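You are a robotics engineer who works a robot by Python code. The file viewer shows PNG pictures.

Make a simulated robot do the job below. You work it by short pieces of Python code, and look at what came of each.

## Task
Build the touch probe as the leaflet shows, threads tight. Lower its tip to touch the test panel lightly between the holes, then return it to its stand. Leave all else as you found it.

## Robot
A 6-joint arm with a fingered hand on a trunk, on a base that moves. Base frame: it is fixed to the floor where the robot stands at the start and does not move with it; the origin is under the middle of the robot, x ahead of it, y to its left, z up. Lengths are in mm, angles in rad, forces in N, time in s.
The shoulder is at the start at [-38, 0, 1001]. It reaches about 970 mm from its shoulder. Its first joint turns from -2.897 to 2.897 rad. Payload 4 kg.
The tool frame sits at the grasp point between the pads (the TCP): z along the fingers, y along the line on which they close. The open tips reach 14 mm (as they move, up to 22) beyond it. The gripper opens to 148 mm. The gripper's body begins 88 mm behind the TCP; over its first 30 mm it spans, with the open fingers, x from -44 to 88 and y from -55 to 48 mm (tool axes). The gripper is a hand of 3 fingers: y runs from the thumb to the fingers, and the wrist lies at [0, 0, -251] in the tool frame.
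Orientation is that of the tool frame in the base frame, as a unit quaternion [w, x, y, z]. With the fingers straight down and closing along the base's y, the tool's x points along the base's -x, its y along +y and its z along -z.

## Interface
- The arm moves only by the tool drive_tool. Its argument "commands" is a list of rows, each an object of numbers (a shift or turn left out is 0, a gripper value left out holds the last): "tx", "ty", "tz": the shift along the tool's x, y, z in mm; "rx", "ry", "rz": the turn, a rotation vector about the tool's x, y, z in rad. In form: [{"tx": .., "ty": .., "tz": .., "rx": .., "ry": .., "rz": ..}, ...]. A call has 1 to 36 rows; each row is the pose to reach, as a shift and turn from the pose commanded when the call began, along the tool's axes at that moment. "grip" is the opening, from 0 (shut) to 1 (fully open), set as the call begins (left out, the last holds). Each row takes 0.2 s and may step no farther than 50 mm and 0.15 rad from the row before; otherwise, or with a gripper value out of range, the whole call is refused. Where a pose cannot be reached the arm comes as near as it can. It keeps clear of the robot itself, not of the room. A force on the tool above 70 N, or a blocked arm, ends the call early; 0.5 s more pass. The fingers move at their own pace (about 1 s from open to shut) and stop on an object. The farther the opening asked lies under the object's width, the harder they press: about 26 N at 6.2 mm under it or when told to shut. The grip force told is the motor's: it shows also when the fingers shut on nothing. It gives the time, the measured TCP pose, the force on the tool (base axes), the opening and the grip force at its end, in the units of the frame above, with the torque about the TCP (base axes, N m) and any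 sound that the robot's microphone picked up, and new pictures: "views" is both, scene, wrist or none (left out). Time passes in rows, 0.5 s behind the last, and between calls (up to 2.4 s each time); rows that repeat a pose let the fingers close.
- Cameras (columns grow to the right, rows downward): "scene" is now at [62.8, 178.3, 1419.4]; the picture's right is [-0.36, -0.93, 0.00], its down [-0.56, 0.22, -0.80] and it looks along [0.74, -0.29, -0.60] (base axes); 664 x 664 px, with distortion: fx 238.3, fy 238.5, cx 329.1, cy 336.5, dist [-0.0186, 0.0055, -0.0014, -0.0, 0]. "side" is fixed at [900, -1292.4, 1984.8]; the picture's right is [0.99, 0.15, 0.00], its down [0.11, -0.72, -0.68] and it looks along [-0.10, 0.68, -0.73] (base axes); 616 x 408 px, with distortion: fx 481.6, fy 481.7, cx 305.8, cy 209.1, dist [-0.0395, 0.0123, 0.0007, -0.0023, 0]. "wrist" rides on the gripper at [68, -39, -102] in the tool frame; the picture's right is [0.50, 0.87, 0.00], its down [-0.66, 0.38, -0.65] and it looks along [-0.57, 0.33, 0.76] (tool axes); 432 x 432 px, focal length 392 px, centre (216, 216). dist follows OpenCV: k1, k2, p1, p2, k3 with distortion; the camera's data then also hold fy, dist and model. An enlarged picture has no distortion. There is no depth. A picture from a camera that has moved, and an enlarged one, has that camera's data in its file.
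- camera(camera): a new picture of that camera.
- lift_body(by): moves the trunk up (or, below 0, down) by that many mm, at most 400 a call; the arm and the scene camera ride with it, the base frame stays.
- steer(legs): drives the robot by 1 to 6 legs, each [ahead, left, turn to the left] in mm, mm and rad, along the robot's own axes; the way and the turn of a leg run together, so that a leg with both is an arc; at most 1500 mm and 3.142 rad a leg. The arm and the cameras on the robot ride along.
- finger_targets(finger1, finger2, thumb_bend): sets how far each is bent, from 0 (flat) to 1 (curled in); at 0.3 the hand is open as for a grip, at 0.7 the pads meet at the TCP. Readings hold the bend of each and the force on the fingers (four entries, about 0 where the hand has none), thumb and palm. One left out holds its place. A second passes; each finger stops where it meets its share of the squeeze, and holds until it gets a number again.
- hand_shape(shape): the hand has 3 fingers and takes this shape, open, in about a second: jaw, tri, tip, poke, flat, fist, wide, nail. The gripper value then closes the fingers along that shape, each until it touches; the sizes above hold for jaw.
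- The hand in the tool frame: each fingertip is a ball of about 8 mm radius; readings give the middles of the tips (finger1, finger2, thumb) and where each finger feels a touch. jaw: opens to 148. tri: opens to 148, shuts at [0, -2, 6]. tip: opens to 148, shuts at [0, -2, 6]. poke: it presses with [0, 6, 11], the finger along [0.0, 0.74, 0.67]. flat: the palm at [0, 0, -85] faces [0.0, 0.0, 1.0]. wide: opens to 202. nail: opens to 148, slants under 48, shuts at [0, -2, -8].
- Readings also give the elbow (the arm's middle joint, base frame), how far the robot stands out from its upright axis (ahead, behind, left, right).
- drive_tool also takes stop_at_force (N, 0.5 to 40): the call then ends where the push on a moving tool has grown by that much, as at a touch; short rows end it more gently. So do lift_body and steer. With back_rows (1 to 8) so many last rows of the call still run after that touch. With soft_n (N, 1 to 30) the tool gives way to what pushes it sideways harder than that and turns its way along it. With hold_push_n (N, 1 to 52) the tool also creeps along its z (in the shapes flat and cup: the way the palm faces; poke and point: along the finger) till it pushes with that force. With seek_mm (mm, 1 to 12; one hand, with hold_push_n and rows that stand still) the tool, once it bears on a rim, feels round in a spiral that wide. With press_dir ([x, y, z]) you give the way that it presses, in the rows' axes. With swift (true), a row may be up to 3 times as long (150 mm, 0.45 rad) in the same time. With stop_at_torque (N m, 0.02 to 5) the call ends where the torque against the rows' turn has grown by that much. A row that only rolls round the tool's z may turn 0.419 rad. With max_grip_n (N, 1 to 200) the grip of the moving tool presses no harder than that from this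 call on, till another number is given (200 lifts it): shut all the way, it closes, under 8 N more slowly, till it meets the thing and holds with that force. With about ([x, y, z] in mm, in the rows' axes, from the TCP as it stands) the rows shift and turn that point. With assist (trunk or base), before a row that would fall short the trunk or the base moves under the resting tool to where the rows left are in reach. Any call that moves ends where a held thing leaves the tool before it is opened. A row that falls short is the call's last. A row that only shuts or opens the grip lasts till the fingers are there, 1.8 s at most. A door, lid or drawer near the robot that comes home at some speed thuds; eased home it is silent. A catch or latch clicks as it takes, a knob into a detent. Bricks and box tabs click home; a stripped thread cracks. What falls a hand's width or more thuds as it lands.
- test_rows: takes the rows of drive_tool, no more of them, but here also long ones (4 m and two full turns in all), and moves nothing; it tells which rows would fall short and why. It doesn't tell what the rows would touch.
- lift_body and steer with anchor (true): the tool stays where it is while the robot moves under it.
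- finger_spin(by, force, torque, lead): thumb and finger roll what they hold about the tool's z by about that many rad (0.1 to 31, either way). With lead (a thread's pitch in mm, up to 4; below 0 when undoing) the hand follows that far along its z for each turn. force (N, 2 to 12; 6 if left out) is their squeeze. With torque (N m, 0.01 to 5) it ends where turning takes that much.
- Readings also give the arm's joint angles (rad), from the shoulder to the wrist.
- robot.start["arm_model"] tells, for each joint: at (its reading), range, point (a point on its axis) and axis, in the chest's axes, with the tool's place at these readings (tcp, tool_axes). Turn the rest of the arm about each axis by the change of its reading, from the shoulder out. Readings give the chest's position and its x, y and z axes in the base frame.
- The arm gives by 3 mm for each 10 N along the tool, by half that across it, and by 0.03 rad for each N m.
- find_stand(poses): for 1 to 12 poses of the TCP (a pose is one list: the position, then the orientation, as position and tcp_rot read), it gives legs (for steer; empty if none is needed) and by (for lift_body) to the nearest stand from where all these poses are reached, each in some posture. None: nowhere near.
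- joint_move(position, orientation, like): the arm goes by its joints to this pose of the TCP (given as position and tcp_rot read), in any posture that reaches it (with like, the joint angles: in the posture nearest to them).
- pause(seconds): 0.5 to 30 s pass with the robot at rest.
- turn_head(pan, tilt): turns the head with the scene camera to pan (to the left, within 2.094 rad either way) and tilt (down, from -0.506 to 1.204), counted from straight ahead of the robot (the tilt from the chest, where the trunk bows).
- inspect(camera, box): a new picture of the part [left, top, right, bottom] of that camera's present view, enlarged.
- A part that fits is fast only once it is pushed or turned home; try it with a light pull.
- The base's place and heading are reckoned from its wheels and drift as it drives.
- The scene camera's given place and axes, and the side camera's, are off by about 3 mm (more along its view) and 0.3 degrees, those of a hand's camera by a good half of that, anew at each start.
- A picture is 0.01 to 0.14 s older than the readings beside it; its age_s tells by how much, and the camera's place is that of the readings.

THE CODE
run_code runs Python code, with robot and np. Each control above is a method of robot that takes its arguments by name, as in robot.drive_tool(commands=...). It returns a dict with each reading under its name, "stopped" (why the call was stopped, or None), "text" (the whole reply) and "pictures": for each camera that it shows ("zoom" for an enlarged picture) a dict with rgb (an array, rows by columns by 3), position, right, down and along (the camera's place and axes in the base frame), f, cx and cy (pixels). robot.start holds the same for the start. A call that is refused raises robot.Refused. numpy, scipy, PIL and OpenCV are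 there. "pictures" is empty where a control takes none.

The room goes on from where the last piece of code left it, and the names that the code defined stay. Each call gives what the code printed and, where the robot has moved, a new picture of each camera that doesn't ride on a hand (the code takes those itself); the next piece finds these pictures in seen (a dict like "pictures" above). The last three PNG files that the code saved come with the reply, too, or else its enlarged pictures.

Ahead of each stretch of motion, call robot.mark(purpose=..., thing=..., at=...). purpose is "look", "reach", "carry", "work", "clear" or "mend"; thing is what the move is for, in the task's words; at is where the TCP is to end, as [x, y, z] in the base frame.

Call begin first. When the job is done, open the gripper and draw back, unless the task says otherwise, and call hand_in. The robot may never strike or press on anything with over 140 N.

Request:
begin()

```text
The code runs in /workdir/runs/start0.
time_s: 0.0
position: [318.7, 132.5, 1149.2]
tcp_rot: [0.0, 0.0, 1.0, 0.0]
wrist_force: [-0.6, 1.0, -0.7]
moment: [0.02, 0.01, 0.01]
gripper_width: 147.8
grip_force: 0.0
shape: jaw
bend: [0.3, 0.3, 0.3]
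finger forces: [0.0, 0.0, 0.0, 0.0, 0.0, 0.0]
fingertips: [[71.1, 41.1, 6.2], [-71.1, 41.1, 6.2], [0.1, -82.6, 6.2]]
joint angles: [-0.456, -0.192, 0.0, 1.62, -0.086, 1.538, -1.121]
elbow: [7.2, -13.2, 1372.8]
trunk travel left (down, up): [-150.0, 167.0]
robot x, y, heading: [3.3, 5.1, -0.003]
stands out: [402.0, 316.0, 360.0, 260.0]
chest position: [-67.4, 0.2, 1007.1]
chest axes: [[0.9806, 0.0, -0.196], [0.0, 1.0, 0.0], [0.196, 0.0, 0.9806]]
head pan, tilt: [-0.374, 0.648]
at 0 s; pictures: scene, side
```

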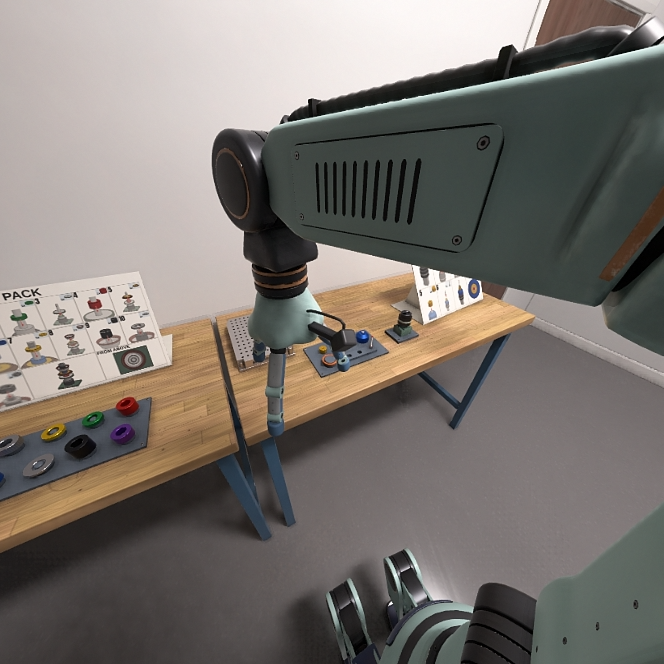

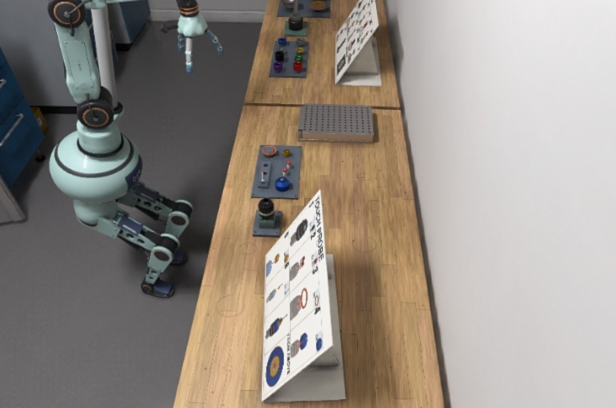

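```python
import numpy as np, json
from PIL import Image
print(robot.start.keys())
print(robot.start['arm_model'])
for k,v in robot.start['pictures'].items():
    print(k,{a:b for a,b in v.items() if a!='rgb'})
r=robot.inspect(camera='side',box=[230,125,330,245])
print(r['text'])
Image.fromarray(r['pictures']['zoom']['rgb']).save('a.png')
r=robot.inspect(camera='side',box=[240,180,370,408])
Image.fromarray(r['pictures']['zoom']['rgb']).save('b.png')
r=robot.inspect(camera='scene',box=[380,240,500,360])
Image.fromarray(r['pictures']['zoom']['rgb']).save('c.png')
```

```text
dict_keys(['stopped', 'text', 'time_s', 'position', 'tcp_rot', 'wrist_force', 'moment', 'gripper_width', 'grip_force', 'shape', 'bend', 'finger forces', 'fingertips', 'joint angles', 'elbow', 'trunk travel left (down, up)', 'robot x, y, heading', 'stands out', 'chest position', 'chest axes', 'head pan, tilt', 'pictures', 'arm_model'])
{'at': [-0.45501, -0.19251, 0.0, 1.61879, -0.08622, 1.53781, -1.12068], 'range': [[-2.86234, 2.86234], [-1.46608, 2.05949], [0.0, 0.0], [0.03491, 2.56563], [-2.86234, 2.86234], [-2.00713, 2.00713], [-3.00197, 3.00197]], 'point': [[30.0, 0.0, -167.5], [30.0, 0.0, 0.0], [10.7, -9.4, 110.2], [-0.8, -15.1, 374.8], [92.5, 30.6, 428.3], [301.4, 132.8, 462.2], [315.2, 132.8, 393.5]], 'axis': [[0.0, 0.0, -1.0], [-0.4394, 0.8983, 0.0], [0.0, 0.0, 0.0], [-0.4394, 0.8983, 0.0], [0.8889, 0.4349, 0.144], [-0.4267, 0.9004, -0.0853], [0.196, 0.0, -0.9806]], 'slides': [False, False, False, False, False, False, False], 'tcp': [350.6, 132.8, 216.3], 'tool_axes': [[-0.9806, 0.0, -0.196], [0.0, 1.0, 0.0], [0.196, 0.0, -0.9806]]}
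scene {'position': array([  62.8,  178.3, 1419.4]), 'right': array([-0.3648, -0.9311,  0.    ]), 'down': array([-0.5618,  0.2201, -0.7975]), 'along': array([ 0.7425, -0.2909, -0.6033]), 'f': 238.3, 'cx': 329.1, 'cy': 336.5, 'fy': 238.5, 'dist': array([-0.0186,  0.0055, -0.0014, -0.    ,  0.    ]), 'model': 'radial', 'age_s': 0.02}
wrist {'position': array([ 251.4,   95.2, 1251.3]), 'right': array([-5.005e-01,  8.657e-01,  7.000e-04]), 'down': array([0.6553, 0.3782, 0.6539]), 'along': array([ 0.5658,  0.3277, -0.7566]), 'f': 392.0, 'cx': 216.0, 'cy': 216.0, 'age_s': 0.044}
side {'position': array([  900. , -1292.4,  1984.8]), 'right': array([0.9891, 0.1474, 0.    ]), 'down': array([ 0.1076, -0.7221, -0.6834]), 'along': array([-0.1007,  0.6759, -0.7301]), 'f': 481.6, 'cx': 305.8, 'cy': 209.1, 'fy': 481.7, 'dist': array([-0.0395,  0.0123,  0.0007, -0.0023,  0.    ]), 'model': 'radial', 'age_s': 0.073}
3.42 times; it has an f, cx and cy of its own
at 0 s; pictures: a.png, b.png, c.png
```

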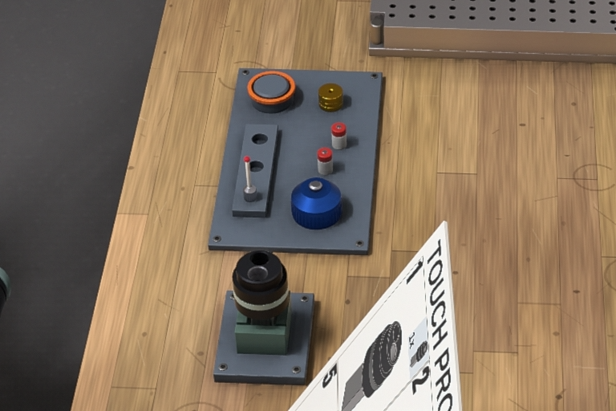

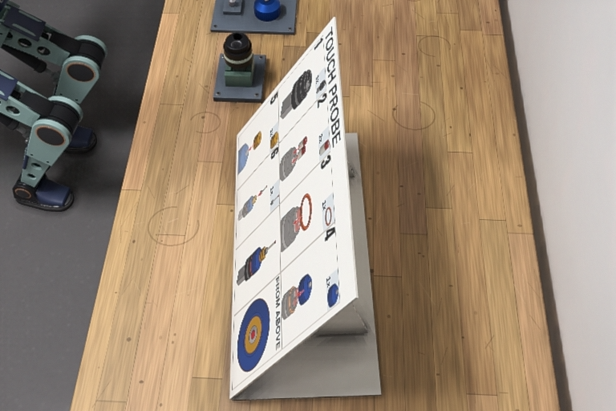

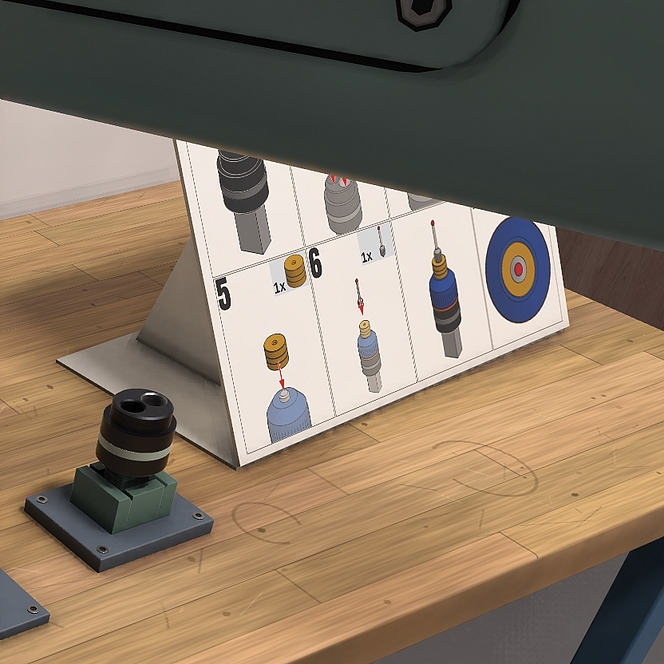

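```python
import cv2
def zoom(cam,box,name=None):
    r=robot.inspect(camera=cam,box=box)
    p=r['pictures']['zoom']
    if name: Image.fromarray(p['rgb']).save(name)
    return p
z1=zoom('side',[250,185,345,290],'a.png')
z2=zoom('side',[250,270,345,360],'b.png')
z3=zoom('side',[245,138,310,203],'c.png')
print({a:b for a,b in z1.items() if a!='rgb'})
```

```text
{'position': array([  900. , -1292.4,  1984.8]), 'right': array([0.9891, 0.1474, 0.    ]), 'down': array([ 0.1076, -0.7221, -0.6834]), 'along': array([-0.1007,  0.6759, -0.7301]), 'f': 1881.6, 'cx': 340.2, 'cy': 94.2, 'age_s': 0.073}
at 0 s; pictures: a.png, b.png, c.png
```

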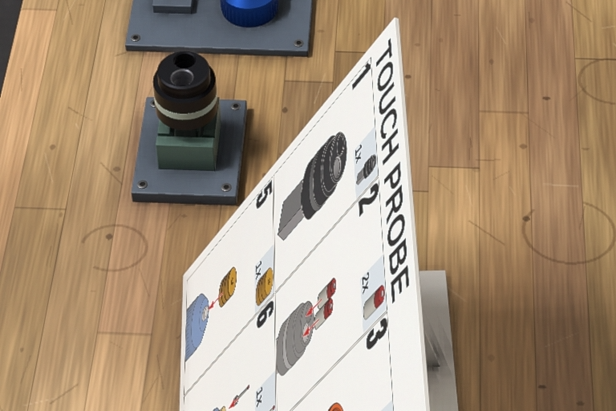

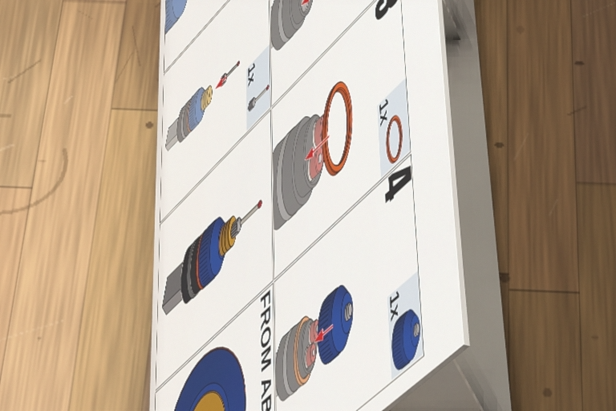

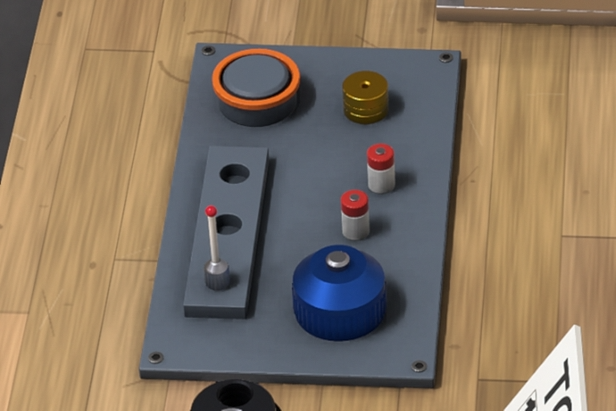

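```python
s1=zoom('scene',[295,300,405,410],'a.png')
s2=zoom('scene',[350,270,460,380],'b.png')
s3=zoom('scene',[215,290,325,400],'c.png')
print({a:b for a,b in s1.items() if a!='rgb'})
```

```text
{'position': array([  62.8,  178.3, 1419.4]), 'right': array([-0.3648, -0.9311,  0.    ]), 'down': array([-0.5618,  0.2201, -0.7975]), 'along': array([ 0.7425, -0.2909, -0.6033]), 'f': 1433.2, 'cx': 205.4, 'cy': 219.5, 'age_s': 0.02}
at 0 s; pictures: a.png, b.png, c.png
```

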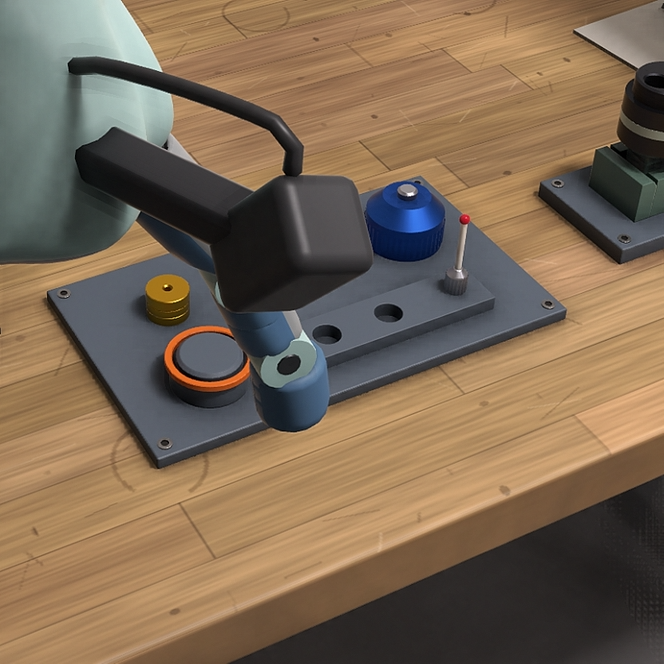

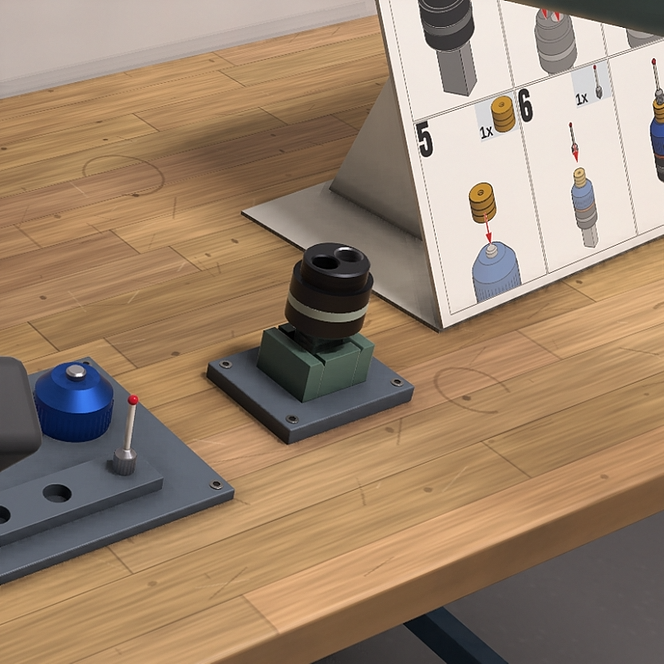

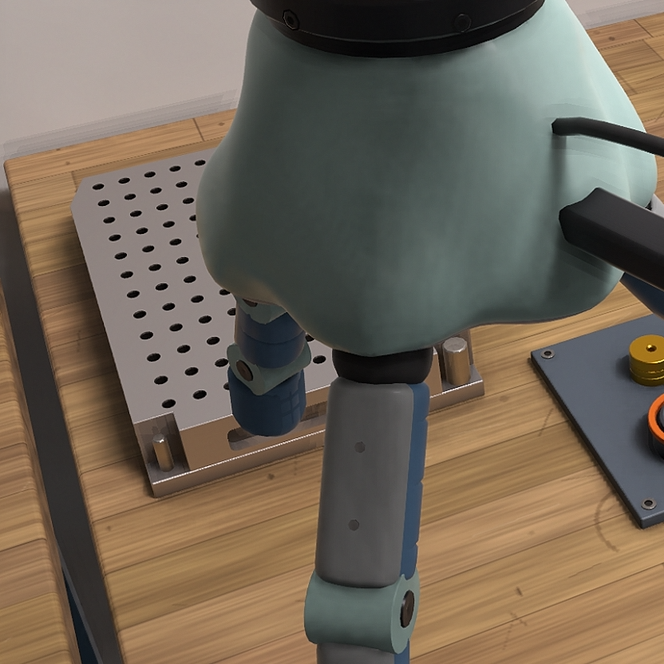

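```python
def ray(p,u,v):
    d=p['along']+p['right']*(u-p['cx'])/p['f']+p['down']*(v-p['cy'])/p['f']
    return np.array(p['position'],float),d/np.linalg.norm(d)
def tri(*obs):
    A=np.zeros((3,3));b=np.zeros(3)
    rs=[ray(*o) for o in obs]
    for o,d in rs:
        M=np.eye(3)-np.outer(d,d);A+=M;b+=M@o
    x=np.linalg.solve(A,b)
    e=[np.linalg.norm((np.eye(3)-np.outer(d,d))@(x-o)) for o,d in rs]
    return x.round(1),np.round(e,1)
def onz(p,u,v,z):
    o,d=ray(p,u,v);return (o+d*(z-o[2])/d[2]).round(1)
def proj(p,X):
    d=np.array(X,float)-p['position']
    z=d@p['along']
    return np.array([p['cx']+p['f']*(d@p['right'])/z,p['cy']+p['f']*(d@p['down'])/z])
print('ruby',tri((s1,465,219.5),(z3,211,211.5)))
print('cap stud',tri((s1,407,189),(z3,338,258)))
print('gold',tri((s1,167,287),(z3,365.5,85)))
print('ringpost',tri((s1,209,354),(z3,256,74)))
print('screw near right',tri((s1,547,304.5),(z3,156,357)))
print('screw near left',tri((s1,164.5,443),(z3,208,50)))
print('screw far left',tri((s1,64,293.5),(z3,446,57.5)))
print('hole mid',tri((s1,388.5,312),(z3,227,224)))
print('hole left',tri((s1,326,334),(z3,234.5,173)))
z4=zoom('side',[240,185,305,250],'a.png')
z5=zoom('side',[285,90,385,155],'b.png')
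```

```text
ruby (array([ 595. , -184.7,  943.4]), array([1.3, 1.3]))
cap stud (array([ 659.5, -185. ,  920.4]), array([1.3, 1.3]))
gold (array([645.6, -28.2, 903.1]), array([1.6, 1.6]))
ringpost (array([584.5, -29.4, 904.1]), array([1.4, 1.4]))
screw near right (array([ 573. , -233.4,  884.2]), array([1.6, 1.6]))
screw near left (array([548.5,   8.9, 886. ]), array([1.9, 1.9]))
screw far left (array([682. ,  22.3, 885.5]), array([1.3, 1.3]))
hole mid (array([ 590.8, -139.9,  893.6]), array([1.5, 1.5]))
hole left (array([586.6, -99.5, 893.6]), array([1.7, 1.7]))
at 0 s; pictures: a.png, b.png
```

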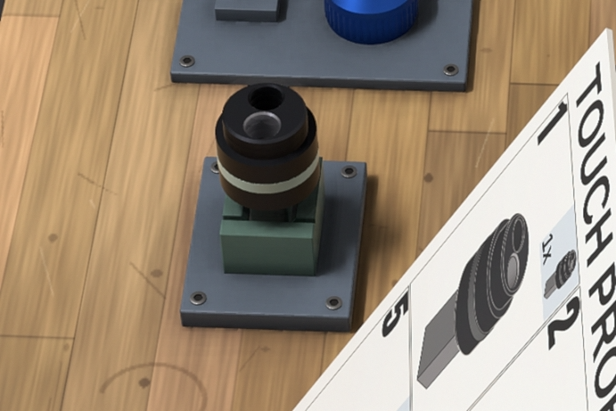

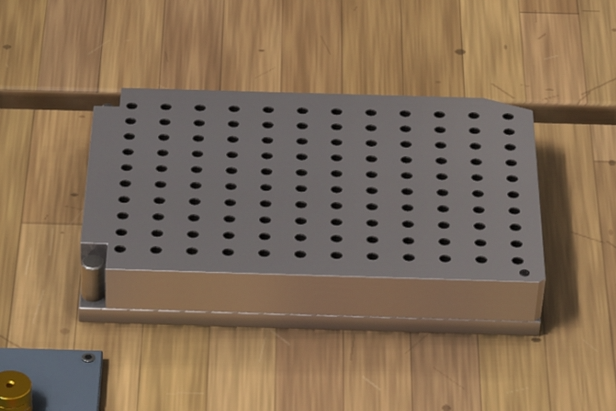

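```python
print('hole A',tri((s2,323.5,262),(z4,265,98)))
print('hole B',tri((s2,348,255),(z4,262,124)))
print('stand screw near right',tri((s2,398,381),(z4,198,298)))
print('stand screw far left',tri((s2,225.5,364),(z4,348,171)))
print('stand screw near left',tri((s2,292,418),(z4,214,166)))
print('panel hole far-left',tri((s3,98,187),(z5,508,116)))
print('panel hole near-left',tri((s3,168,403),(z5,132,106)))
print('panel pin',tri((s3,456,344),(z5,93,265)))
for u,v in [(210,158),(254,154),(268,148)]: pass
print('cell1',onz(z3,380,152,912),'cell2',onz(z3,354,198,912))
print('table',onz(s1,400,565,875),onz(s1,660,447,875))
```

```text
hole A (array([ 640.5, -336.3,  972.1]), array([1.9, 1.9]))
hole B (array([ 642.1, -354. ,  972.6]), array([1.1, 1.1]))
stand screw near right (array([ 614. , -391.6,  888.1]), array([1.3, 1.3]))
stand screw far left (array([ 669. , -300.6,  888.2]), array([1.4, 1.4]))
stand screw near left (array([ 604.1, -307. ,  889. ]), array([2.4, 2.4]))
panel hole far-left (array([907.5, 250.2, 917.7]), array([0.5, 0.5]))
panel hole near-left (array([677.4, 227.3, 918.2]), array([1.6, 1.6]))
panel pin (array([677. ,  74.8, 912.2]), array([1.6, 1.6]))
cell1 [664.1 -93.5 912. ] cell2 [ 656.9 -131.3  912. ]
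table [444.3 -71.  875. ] [ 463.8 -232.9  875. ]
at 0 s; pictures: none, as the robot has not moved
```

```python
z6=zoom('side',[30,0,270,310],'a.png')
s4=zoom('scene',[300,500,560,664],'b.png')
from scipy.spatial.transform import Rotation as Rot
def q_of(R):
    q=Rot.from_matrix(R).as_quat(); return [float(q[3]),float(q[0]),float(q[1]),float(q[2])]
def R_of(q):
    return Rot.from_quat([q[1],q[2],q[3],q[0]]).as_matrix()
def Rz(a): return Rot.from_rotvec([0,0,a]).as_matrix()
RD=R_of([0,0,1,0])
def down(yaw): return Rz(yaw)@RD
poses=[[584,-29,905]+q_of(RD),[664,-93,905]+q_of(RD),[660,-185,900]+q_of(RD),[641,-345,960]+q_of(RD),[641,-345,1100]+q_of(RD)]
r=robot.find_stand(poses=poses);print(r['text'])
```

```text
legs: [[225.0, -75.0, 0.0]]
by: 100.0
at 0 s; pictures: scene, side, a.png, b.png
```

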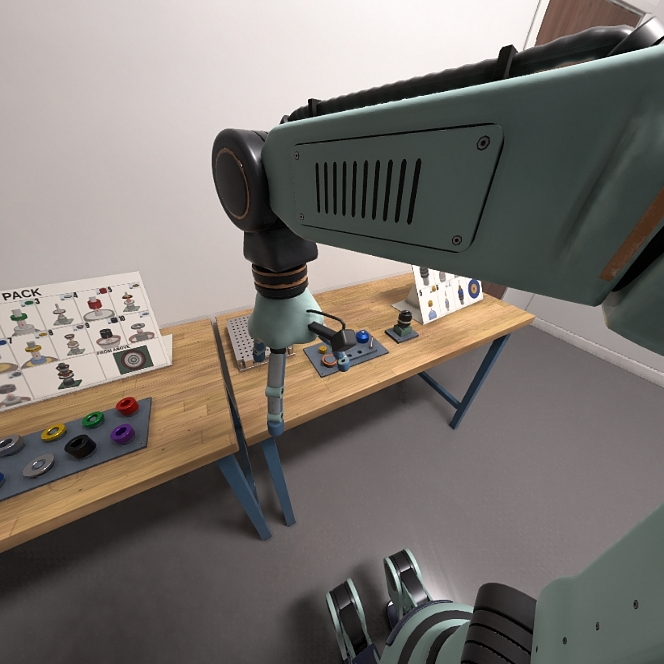

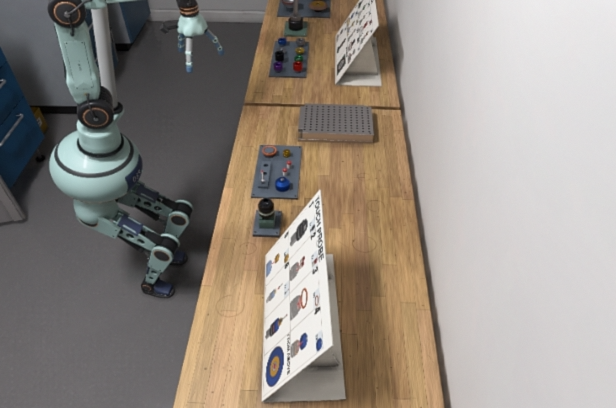

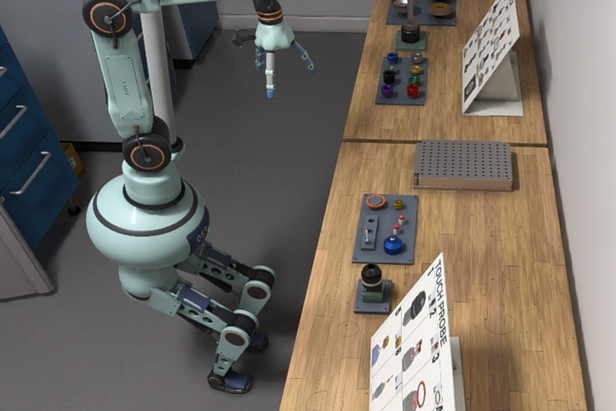

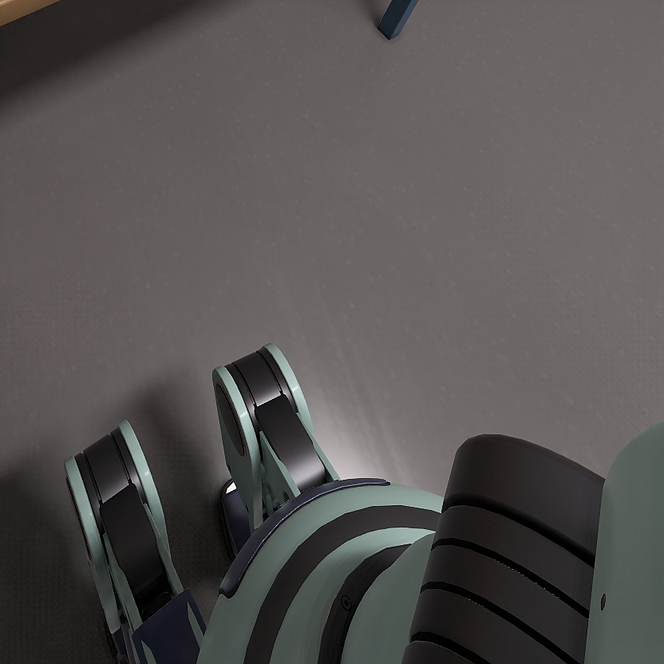

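```python
from scipy.optimize import least_squares
AM=robot.start['arm_model']
AT=np.array(AM['at']);RNG=np.array(AM['range']);PT=np.array(AM['point']);AX=np.array(AM['axis'])
def fk_chest(q):
    R=np.eye(3);t=np.zeros(3);pts=[]
    for i in range(7):
        pts.append(R@PT[i]+t)
        if i==2: continue
        a=AX[i]/np.linalg.norm(AX[i])
        Ri=Rot.from_rotvec(a*(q[i]-AT[i])).as_matrix()
        t=t+R@(PT[i]-Ri@PT[i]);R=R@Ri
    return R@np.array(AM['tcp'])+t,R@np.array(AM['tool_axes']).T,pts
def fk(q,cp,cR):
    p,R,pts=fk_chest(q)
    return cp+cR@p,cR@R,[cp+cR@x for x in pts]
cp0=np.array(robot.start['chest position']);cR0=np.array(robot.start['chest axes']).T
print(fk(np.array(robot.start['joint angles']),cp0,cR0))
IDX=[0,1,3,4,5,6]
def ik(p,R,cp,cR,q0):
    def f(x):
        q=np.zeros(7);q[IDX]=x
        pp,RR,_=fk(q,cp,cR)
        return np.r_[(pp-p),300*Rot.from_matrix(RR@R.T).as_rotvec()]
    x0=np.clip(np.array(q0)[IDX],RNG[IDX,0]+1e-3,RNG[IDX,1]-1e-3)
    s=least_squares(f,x0,bounds=(RNG[IDX,0],RNG[IDX,1]))
    q=np.zeros(7);q[IDX]=s.x
    return q,np.linalg.norm(s.fun)
def side(az,roll=0,pitch=0):
    z=np.array([np.cos(az)*np.cos(pitch),np.sin(az)*np.cos(pitch),-np.sin(pitch)])
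    x=np.array([np.cos(az)*np.sin(pitch),np.sin(az)*np.sin(pitch),np.cos(pitch)])
    return np.c_[x,np.cross(z,x),z]@Rz(roll)
np.set_printoptions(precision=2,suppress=True,linewidth=160)
q0=np.array(robot.start['joint angles'])
for off in ([200,-150,0],[200,-150,100],[170,-170,50],[220,-200,60]):
    cp=cp0+off
    print('stand',off)
    for nm,p,R in [('ring',[584,-29,900],RD),('cell',[664,-93,900],RD),('body',[641,-345,960],RD),('bodyhi',[641,-345,1090],RD),('side',[641,-345,950],side(-0.2)),('side.3',[641,-345,950],side(0.3)),('panel',[760,130,1030],side(0.4,np.pi))]:
        q,e=ik(np.array(p,float),R,cp,cR0,q0);print('  ',nm,q,round(e,1))
```

```text
(array([ 318.4000836 ,  133.31003379, 1149.90182368]), array([[-9.99989694e-01, -1.43205469e-03, -1.81124428e-03],
       [-1.43127140e-03,  9.99998882e-01, -4.33673382e-04],
       [ 1.81186330e-03, -4.31079824e-04, -9.99990626e-01]]), [array([-7.081200e+01,  2.000000e-01,  8.369695e+02]), array([-3.79820e+01,  2.00000e-01,  1.00122e+03]), array([ -35.24761729,   -9.19435622, 1113.06392516]), array([   5.46271122,  -14.8463229 , 1374.76621501]), array([ 107.4401245 ,   30.98646911, 1408.75892126]), array([ 318.80517786,  133.41873924, 1400.67421774]), array([ 318.7453392 ,  133.38842518, 1330.60219774])])
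stand [200, -150, 0]
   ring [-0.3   0.12  0.    1.96 -0.08  0.87 -1.22] 0.0
   cell [-0.12  0.27  0.    1.72 -0.03  0.96 -1.43] 0.0
   body [ 0.43  0.24  0.    1.59  0.09  1.12 -2.03] 0.0
   bodyhi [ 0.45  0.19  0.    1.3   0.09  1.47 -2.02] 0.0
   side [ 0.17  0.4   0.    2.57 -2.86  1.6  -1.53] 85.5
   side.3 [ 0.83  0.5   0.    2.3   2.04  1.61 -1.32] 0.0
   panel [-0.48  0.31  0.    2.15  0.08 -1.07 -1.7 ] 0.0
stand [200, -150, 100]
   ring [-0.29  0.3   0.    2.04 -0.1   0.61 -1.2 ] 0.0
   cell [-0.12  0.42  0.    1.8  -0.03  0.72 -1.43] 0.0
   body [ 0.41  0.36  0.    1.72  0.1   0.88 -2.04] 0.0
   bodyhi [ 0.43  0.22  0.    1.54  0.09  1.2  -2.03] 0.0
   side [ 0.17  0.78  0.    2.48 -2.86  1.89 -1.45] 81.6
   side.3 [ 0.79  0.79  0.    2.21  2.06  1.7  -1.51] 0.0
   panel [-0.45  0.56  0.    2.13  0.05 -1.3  -1.67] 0.0
stand [170, -170, 50]
   ring [-0.32  0.28  0.    1.89 -0.09  0.79 -1.19] 0.0
   cell [-0.15  0.41  0.    1.64 -0.04  0.89 -1.4 ] 0.0
   body [ 0.36  0.34  0.    1.58  0.08  1.04 -1.96] 0.0
   bodyhi [ 0.38  0.25  0.    1.34  0.07  1.37 -1.96] 0.0
   side [ 0.14  0.58  0.    2.49 -2.86  1.69 -1.51] 72.1
   side.3 [ 0.72  0.64  0.    2.25  2.14  1.62 -1.41] 0.0
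   panel [-0.47  0.48  0.    2.03  0.07 -1.12 -1.69] 0.0
stand [220, -200, 60]
   ring [-0.43  0.23  0.    2.03 -0.12  0.71 -1.06] 0.0
   cell [-0.23  0.33  0.    1.82 -0.06  0.79 -1.3 ] 0.0
   body [ 0.33  0.22  0.    1.81  0.08  0.92 -1.95] 0.0
   bodyhi [ 0.35  0.1   0.    1.6   0.07  1.26 -1.94] 0.0
   side [ 0.11  0.69  0.    2.57 -2.86  1.91 -1.46] 62.1
   side.3 [ 0.75  0.65  0.    2.41  2.1   1.72 -1.56] 0.0
   panel [-0.59  0.48  0.    2.12  0.19 -1.22 -1.75] 0.0
at 0 s; pictures: none, as the robot has not moved
```

```python
qs=np.array([0.3,0.5,0,2.2,0,-1.2,-1.6])
for off in ([150,-100,0],[150,-100,80],[170,-60,60],[140,-150,60],[200,-30,60]):
    cp=cp0+off
    print('stand',off)
    sh=cp[:2]+[-3,0]
    az=np.arctan2(-345-sh[1],641-sh[0]);az2=np.arctan2(130-sh[1],740-sh[0])
    for nm,p,R,qq in [('ring',[584,-29,900],RD,q0),('cell',[664,-93,900],RD,q0),('body',[641,-345,960],RD,q0),('bodyhi',[641,-345,1090],RD,q0),('side',[641,-345,950],side(az),qs),('sidepre',[641-90*np.cos(az),-345-90*np.sin(az),960],side(az),qs),('panel',[740,130,1030],side(az2,np.pi),qs+[0,0,0,0,0,0,3.1])]:
        q,e=ik(np.array(p,float),R,cp,cR0,qq);print('  ',nm,q,round(e,1))
```

```text
stand [150, -100, 0]
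   ring [-0.16  0.2   0.    1.83 -0.04  0.91 -1.39] 0.0
   cell [-0.01  0.38  0.    1.53 -0.    1.03 -1.56] 0.0
   body [ 0.47  0.43  0.    1.3   0.09  1.24 -2.07] 0.0
   bodyhi [ 0.5   0.41  0.    0.95  0.09  1.6  -2.06] 0.0
   side [ 0.28  0.42  0.    2.38 -2.86  1.42 -1.56] 46.9
   sidepre [ 0.26  0.39  0.    2.57 -2.86  1.59 -1.52] 51.4
   panel [-0.37  0.32  0.    2.12  0.04 -1.05 -1.66] 0.0
stand [150, -100, 80]
   ring [-0.16  0.33  0.    1.9  -0.05  0.72 -1.38] 0.0
   cell [-0.01  0.49  0.    1.6  -0.    0.86 -1.56] 0.0
   body [ 0.46  0.5   0.    1.41  0.1   1.05 -2.07] 0.0
   bodyhi [ 0.48  0.4   0.    1.2   0.09  1.37 -2.06] 0.0
   side [ 0.27  0.68  0.    2.31 -2.86  1.61 -1.51] 45.4
   sidepre [ 0.26  0.68  0.    2.57 -2.86  1.87 -1.44] 38.0
   panel [-0.36  0.51  0.    2.11  0.02 -1.24 -1.65] 0.0
stand [170, -60, 60]
   ring [-0.07  0.25  0.    1.97 -0.02  0.73 -1.48] 0.0
   cell [ 0.07  0.41  0.    1.67  0.02  0.86 -1.65] 0.0
   body [ 0.55  0.49  0.    1.39  0.11  1.1  -2.16] 0.0
   bodyhi [ 0.57  0.41  0.    1.14  0.11  1.43 -2.15] 0.0
   side [ 0.35  0.62  0.    2.33 -2.86  1.56 -1.5 ] 46.2
   sidepre [ 0.33  0.63  0.    2.57 -2.86  1.81 -1.44] 41.2
   panel [-0.31  0.42  0.    2.23  0.02 -1.26 -1.64] 0.0
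stand [140, -150, 60]
   ring [-0.26  0.34  0.    1.81 -0.07  0.8  -1.27] 0.0
   cell [-0.11  0.49  0.    1.53 -0.03  0.93 -1.45] 0.0
   body [ 0.37  0.44  0.    1.44  0.08  1.08 -1.98] 0.0
   bodyhi [ 0.39  0.36  0.    1.2   0.08  1.4  -1.97] 0.0
   side [ 0.19  0.61  0.    2.37 -2.86  1.59 -1.53] 45.0
   sidepre [ 0.17  0.64  0.    2.57 -2.86  1.85 -1.47] 43.2
   panel [-0.43  0.5   0.    2.02  0.02 -1.14 -1.66] 0.0
stand [200, -30, 60]
   ring [-0.    0.18  0.    2.08 -0.    0.68 -1.57] 0.0
   cell [ 0.13  0.36  0.    1.78  0.04  0.81 -1.72] 0.0
   body [ 0.62  0.47  0.    1.44  0.13  1.08 -2.24] 0.0
   bodyhi [ 0.65  0.38  0.    1.2   0.12  1.41 -2.23] 0.0
   side [ 0.42  0.63  0.    2.37 -2.86  1.59 -1.48] 45.8
   sidepre [ 0.4   0.66  0.    2.57 -2.86  1.85 -1.42] 44.0
   panel [-0.28  0.37  0.    2.35  0.02 -1.34 -1.63] 0.0
at 0 s; pictures: none, as the robot has not moved
```

```python
qs=np.array([0.3,0.5,0,2.2,0,-1.2,1.57])
for off in ([150,-100,0],[150,-100,80],[160,-60,60],[130,-100,60]):
    cp=cp0+off
    print('stand',off)
    sh=cp[:2]+[-3,0]
    az=np.arctan2(-345-sh[1],641-sh[0]);az2=np.arctan2(130-sh[1],740-sh[0])
    for nm,p,R,qq in [('side',[641,-345,950],side(az),qs),('sidepre',[641-60*np.cos(az),-345-60*np.sin(az),960],side(az),qs),('panel',[740,130,1030],side(az2,np.pi),qs-[0,0,0,0,0,0,3.1])]:
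        q,e=ik(np.array(p,float),R,cp,cR0,qq);print('  ',nm,q,round(e,1), fk(q,cp,cR0)[2][3])
w=robot.camera(camera='wrist');Image.fromarray(w['pictures']['wrist']['rgb']).save('a.png')
z7=zoom('side',[165,0,235,80],'b.png')
s5=zoom('scene',[210,270,380,440],'c.png')
```

```text
stand [150, -100, 0]
   side [ 0.45  0.43  0.    2.39 -0.03 -1.43  1.66] 0.0 [ 344.69 -182.16 1285.35]
   sidepre [ 0.45  0.36  0.    2.57 -0.03 -1.54  1.66] 3.2 [ 326.21 -173.65 1301.75]
   panel [-0.37  0.32  0.    2.12  0.04 -1.05 -1.66] 0.0 [ 319.34  -44.18 1310.37]
stand [150, -100, 80]
   side [ 0.43  0.68  0.    2.32 -0.01 -1.61  1.65] 0.0 [ 401.25 -209.49 1295.61]
   sidepre [ 0.43  0.65  0.    2.51 -0.01 -1.77  1.65] 0.0 [ 394.91 -207.02 1305.11]
   panel [-0.36  0.51  0.    2.11  0.02 -1.24 -1.65] 0.0 [ 371.11  -23.94 1343.46]
stand [160, -60, 60]
   side [ 0.5   0.63  0.    2.32 -0.01 -1.55  1.66] 0.0 [ 393.15 -179.84 1293.01]
   sidepre [ 0.5   0.58  0.    2.5  -0.02 -1.69  1.66] 0.0 [ 383.71 -174.99 1305.96]
   panel [-0.31  0.43  0.    2.19  0.02 -1.24 -1.64] 0.0 [ 363.62   -2.13 1343.98]
stand [130, -100, 60]
   side [ 0.42  0.63  0.    2.29 -0.01 -1.53  1.65] 0.0 [ 371.33 -201.1  1292.25]
   sidepre [ 0.42  0.58  0.    2.48 -0.02 -1.67  1.65] 0.0 [ 360.72 -196.49 1306.38]
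   panel [-0.35  0.49  0.    2.06  0.02 -1.16 -1.65] 0.0 [ 345.4   -28.18 1330.14]
at 0 s; pictures: a.png, b.png, c.png
```

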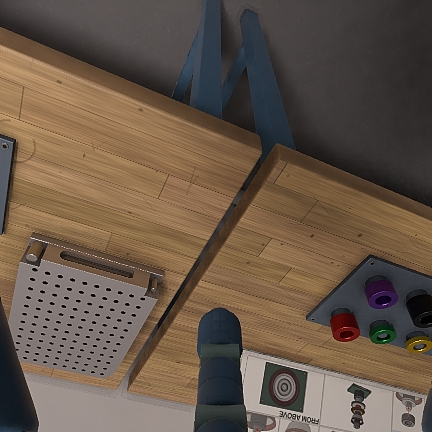

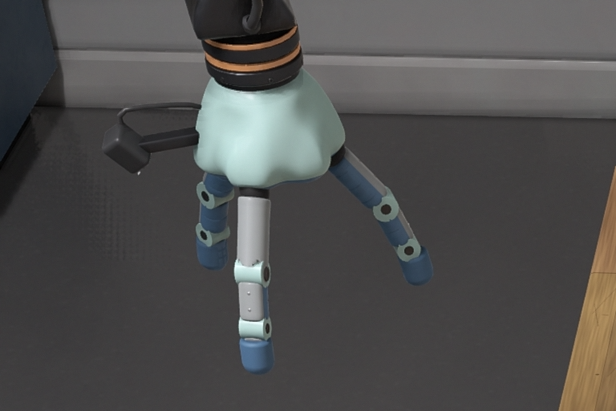

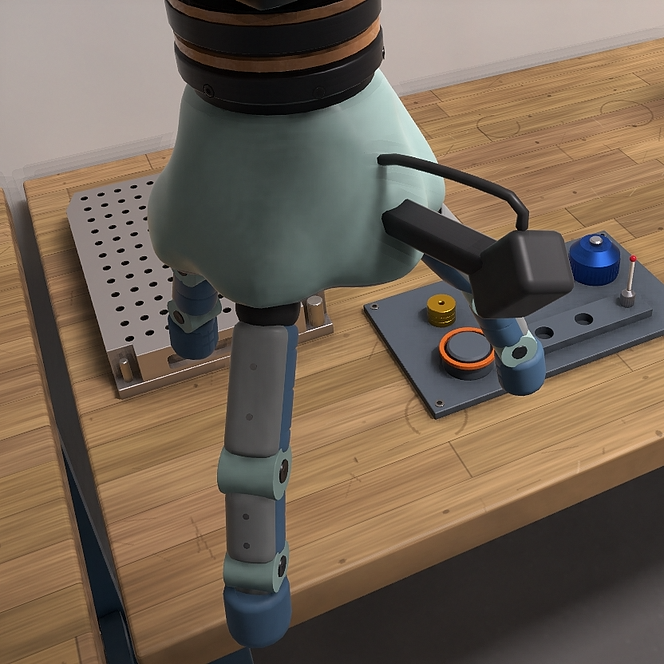

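```python
robot.mark(purpose='reach',thing='first cell',at=[664,-93,905])
r=robot.steer(legs=[[150,-105,0]])
print(r['text'])
last=r
```

```text
time_s: 1.9
position: [470.4, 26.4, 1150.6]
tcp_rot: [0.0, 0.001, 1.0, 0.0]
wrist_force: [-0.4, -0.4, -0.2]
moment: [0.01, 0.01, -0.01]
gripper_width: 147.8
grip_force: 0.0
shape: jaw
bend: [0.3, 0.3, 0.3]
finger forces: [0.1, 0.0, 0.0, 0.0, 0.0, 0.0]
fingertips: [[71.1, 41.1, 6.2], [-71.1, 41.1, 6.2], [0.1, -82.6, 6.2]]
joint angles: [-0.456, -0.192, 0.0, 1.62, -0.087, 1.538, -1.121]
elbow: [154.8, -120.6, 1375.7]
trunk travel left (down, up): [-150.0, 167.0]
robot x, y, heading: [147.8, -101.5, -0.003]
stands out: [402.0, 316.0, 359.0, 260.0]
chest position: [82.3, -105.0, 1007.7]
chest axes: [[0.9806, -0.0036, -0.1962], [0.0037, 1.0, 0.0003], [0.1962, -0.001, 0.9806]]
head pan, tilt: [-0.374, 0.648]
at 2 s; pictures: scene, side
```

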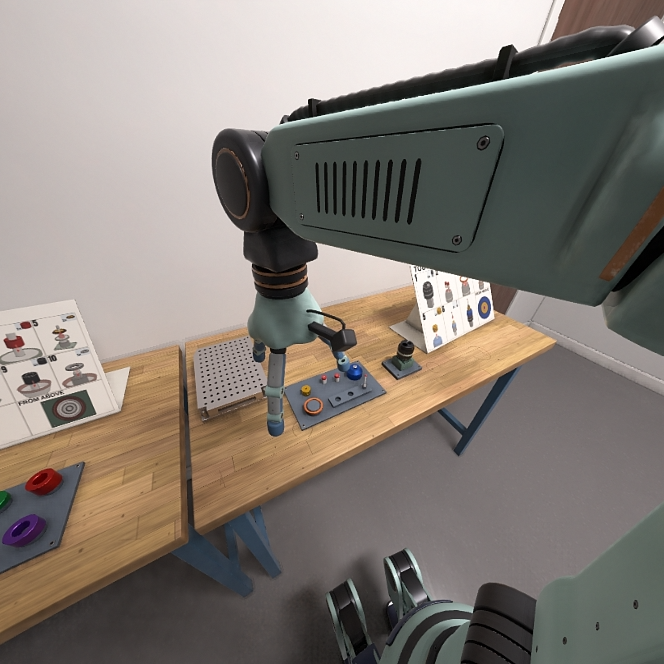

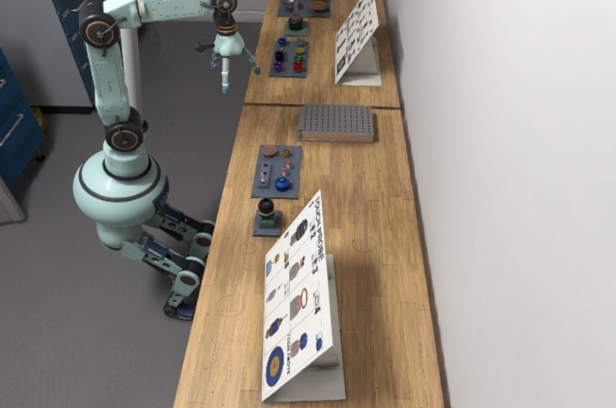

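```python
t1=zoom('scene',[280,340,390,450],'a.png')
t2=zoom('scene',[395,250,505,360],'b.png')
t3=zoom('scene',[350,310,460,420],'c.png')
t4=zoom('scene',[185,320,295,430])
print({a:b for a,b in t1.items() if a!='rgb'})
```

```text
{'position': array([ 213.1,   73.4, 1419.4]), 'right': array([-0.37, -0.93, -0.  ]), 'down': array([-0.56,  0.22, -0.8 ]), 'along': array([ 0.74, -0.29, -0.6 ]), 'f': 1429.0, 'cx': 296.4, 'cy': -20.9, 'age_s': 0.021}
at 2 s; pictures: a.png, b.png, c.png
```

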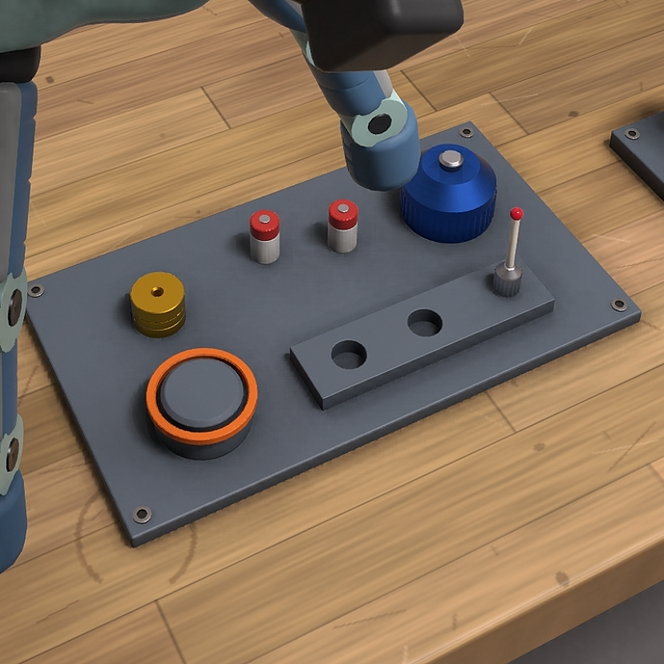

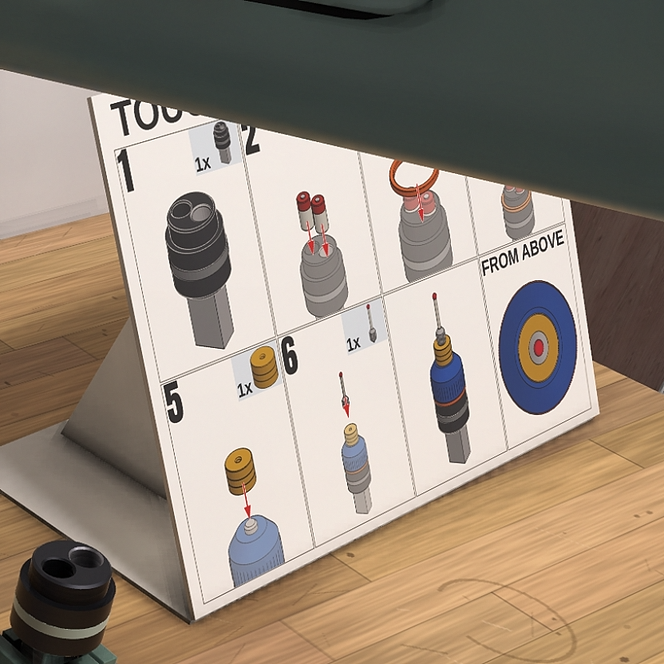

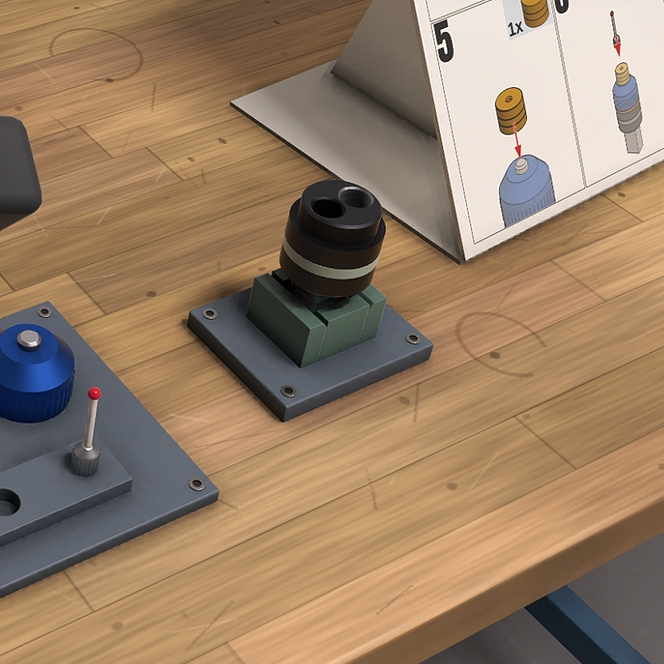

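```python
print('ruby',tri((t1,516.5,213.5),(z3,211,211.5)))
print('cap stud',tri((t1,451,157),(z3,338,258)))
print('gold',tri((t1,157,291),(z3,365.5,85)))
print('ringpost',tri((t1,201.5,391),(z3,256,74)))
print('cell1',tri((t1,264.5,219),(z3,380,151)))
print('cell2',tri((t1,343.5,208.5),(z3,354.5,197)))
print('screw near right',tri((t1,619,304),(z3,156,357)))
print('screw near left',tri((t1,142,514),(z3,208,50)))
print('screw far left',tri((t1,36,290),(z3,446,57.5)))
print('screw far right',tri((t1,466.5,132),(z3,419,366)))
print('hole A',tri((t3,327,207),(z4,265,98)))
print('hole B',tri((t3,355,197),(z4,262,124)))
print('leaflet top left',tri((t2,90,96),(z1,396,19)))
print('leaflet bottom left',tri((t2,193,620),(z1,184,275)))
print('stand screw near right',tri((t3,413,338.5),(z4,198,298)))
print('stand screw far left',tri((t3,210,314),(z4,348,171)))
def crop(p,u,v,h,k,name):
    im=Image.fromarray(p['rgb']).crop((u-h,v-h,u+h,v+h)).resize((2*h*k,2*h*k),Image.BICUBIC);im.save(name)
crop(t3,330,270,120,3,'a.png');crop(z4,270,180,120,3,'b.png');crop(t1,300,235,80,4,'c.png')
```

```text
ruby (array([ 595.2, -185.9,  944.3]), array([1.2, 1.2]))
cap stud (array([ 659.6, -186.5,  921.4]), array([0.9, 0.9]))
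gold (array([645.7, -29.5, 903.9]), array([1.3, 1.3]))
ringpost (array([584.7, -30.6, 904.9]), array([1.2, 1.2]))
cell1 (array([664.3, -89.6, 910.3]), array([1.1, 1.1]))
cell2 (array([ 657.1, -127.7,  910.1]), array([0.8, 0.8]))
screw near right (array([ 573. , -235.1,  885.4]), array([1.1, 1.1]))
screw near left (array([548.7,   7.8, 886.7]), array([1.7, 1.7]))
screw far left (array([682.3,  20.9, 886.6]), array([1.3, 1.3]))
screw far right (array([ 706.4, -221.7,  885.3]), array([0.8, 0.8]))
hole A (array([ 640.4, -338.2,  973.4]), array([1.2, 1.2]))
hole B (array([ 642.1, -355.5,  973.7]), array([0.6, 0.6]))
leaflet top left (array([ 809.2, -441.2, 1141.3]), array([0.1, 0.1]))
leaflet bottom left (array([ 661.2, -467.2,  880.4]), array([0.7, 0.7]))
stand screw near right (array([ 613.6, -392.2,  888.2]), array([0.7, 0.7]))
stand screw far left (array([ 668.7, -301.9,  889. ]), array([0.7, 0.7]))
at 2 s; pictures: a.png, b.png, c.png
```

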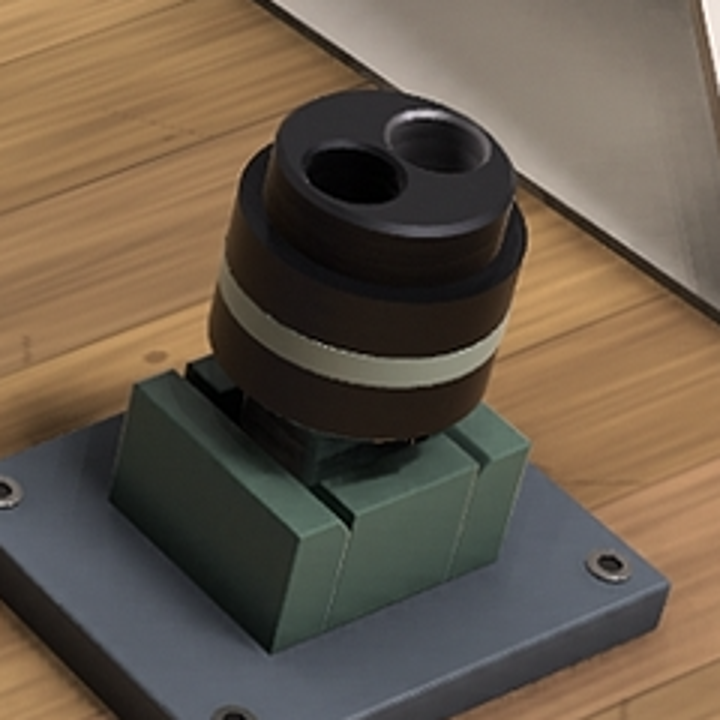

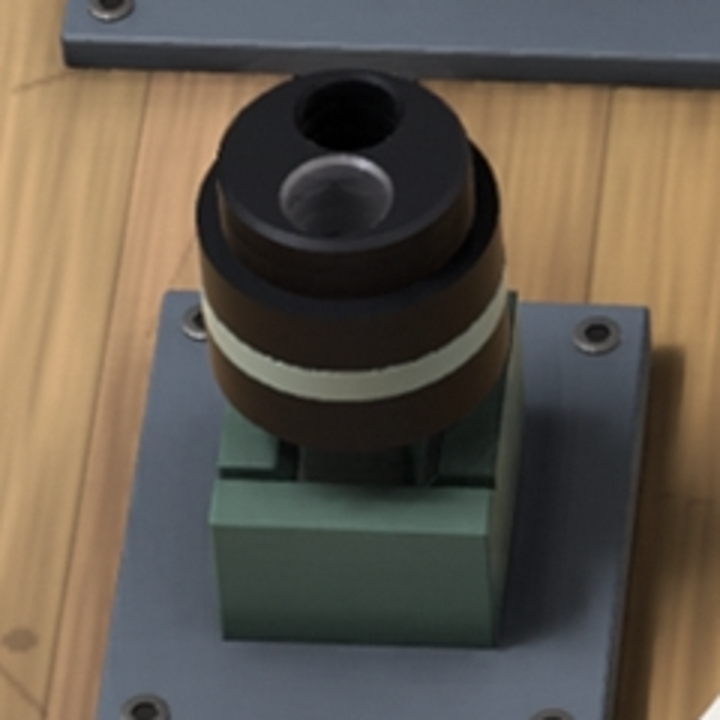

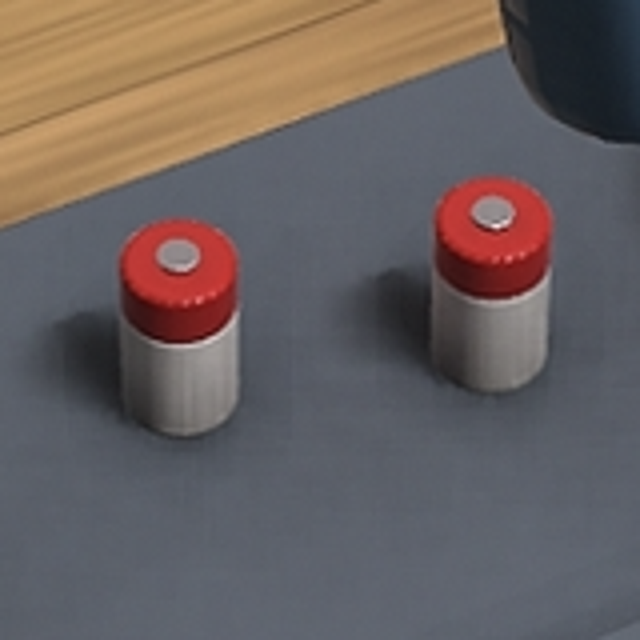

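```python
from scipy.spatial.transform import Slerp
from scipy.interpolate import CubicSpline, PchipInterpolator
def pose(r=None):
    r=r or last
    return np.array(r['position'],float),R_of(r['tcp_rot'])
def row(p,R,p0,R0):
    t=R0.T@(np.array(p,float)-p0);rv=Rot.from_matrix(R0.T@R).as_rotvec()
    return dict(tx=float(t[0]),ty=float(t[1]),tz=float(t[2]),rx=float(rv[0]),ry=float(rv[1]),rz=float(rv[2]))
def show(r,keys=('stopped','time_s','position','tcp_rot','wrist_force','moment','gripper_width','grip_force','finger forces','fingertips','joint angles')):
    for k in keys: print(k,':',r.get(k))
    extra=[l for l in r['text'].split('\n') if l.split(':')[0] not in robot.start]
    if extra: print('EXTRA',extra)
def path(wps,R1=None,step=35,rstep=0.13,rwin=(0,1),minrows=3,start=None):
    """smooth path through wps (base frame); returns list of (p,R)"""
    p0,R0=start or pose()
    P=np.array([p0]+[np.array(w,float) for w in wps])
    R1=R0 if R1 is None else R1
    d=np.r_[0,np.cumsum(np.linalg.norm(np.diff(P,axis=0),axis=1)+1e-6)]
    cs=PchipInterpolator(d/d[-1],P,axis=0)
    rv=Rot.from_matrix(R0.T@R1).as_rotvec()
    for n in range(minrows,200):
        u=np.arange(n+1)/n
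        s=0.35*u+0.65*(3*u**2-2*u**3)
        pp=cs(s);w=np.clip((s-rwin[0])/(rwin[1]-rwin[0]),0,1)
        if np.linalg.norm(np.diff(pp,axis=0),axis=1).max()<=step and np.diff(w).max()*np.linalg.norm(rv)<=rstep: break
    return [(pp[i],R0@Rot.from_rotvec(rv*w[i]).as_matrix()) for i in range(1,n+1)]
def drive(pl,**kw):
    global last
    p0,R0=pose()
    rows=[row(p,R,p0,R0) for p,R in pl]
    r=robot.drive_tool(commands=rows,**kw);last=r
    return r
def test(pl):
    p0,R0=pose()
    print(robot.test_rows(commands=[row(p,R,p0,R0) for p,R in pl])['text'])
def wcam(name=None,box=None):
    p=robot.camera(camera='wrist')['pictures']['wrist'] if box is None else robot.inspect(camera='wrist',box=box)['pictures']['zoom']
    if name: Image.fromarray(p['rgb']).save(name)
    return p
YW=np.radians(-174.4);RW=down(YW)
pl=path([[620,-60,1040],[664.3,-89.6,950]],RW,step=40,rstep=0.148,rwin=(0,0.97))
print(len(pl));test(pl)
robot.mark(purpose='reach',thing='first cell',at=[664,-90,913])
last=robot.hand_shape(shape='tip');show(last)
pl=path([[620,-60,1040],[664.3,-89.6,950]],RW,step=40,rstep=0.148,rwin=(0,0.97))
r=drive(pl,grip=30/148);show(r)
w1=wcam('a.png')
```

```text
29
every row is in reach
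fingertips at the last pose, as now bent (base frame): [[737.0, -123.0, 943.0], [596.0, -137.0, 943.0], [655.0, -7.0, 943.0]]
stopped : None
time_s : 2.8
position : [470.7, 26.5, 1150.6]
tcp_rot : [0.0, 0.001, 1.0, 0.0]
wrist_force : [-0.7, 0.2, -0.3]
moment : [0.03, -0.02, -0.01]
gripper_width : 147.8
grip_force : 0.0
finger forces : [0.0, 0.0, 0.0, 0.0, 0.0, 0.0]
fingertips : [[71.1, 41.1, 6.2], [-71.1, 41.1, 6.2], [0.1, -82.6, 6.2]]
joint angles : [-0.456, -0.192, 0.0, 1.62, -0.086, 1.538, -1.121]
stopped : None
time_s : 9.0
position : [662.9, -90.1, 950.7]
tcp_rot : [0.0, 0.999, 0.05, 0.001]
wrist_force : [-0.8, -0.3, 0.1]
moment : [-0.08, -0.01, 0.03]
gripper_width : 29.2
grip_force : 0.1
finger forces : [0.1, 0.1, 0.1, 0.1, 0.0, 0.0]
fingertips : [[18.9, 11.3, 5.7], [-20.7, 10.8, 5.7], [-0.1, -23.7, 5.4]]
joint angles : [-0.033, 0.325, 0.0, 1.47, -0.005, 1.148, 1.503]
EXTRA ["joints allow a turn about the tool's z of: [1.396, -4.363]"]
at 9 s; pictures: scene, side, a.png
```

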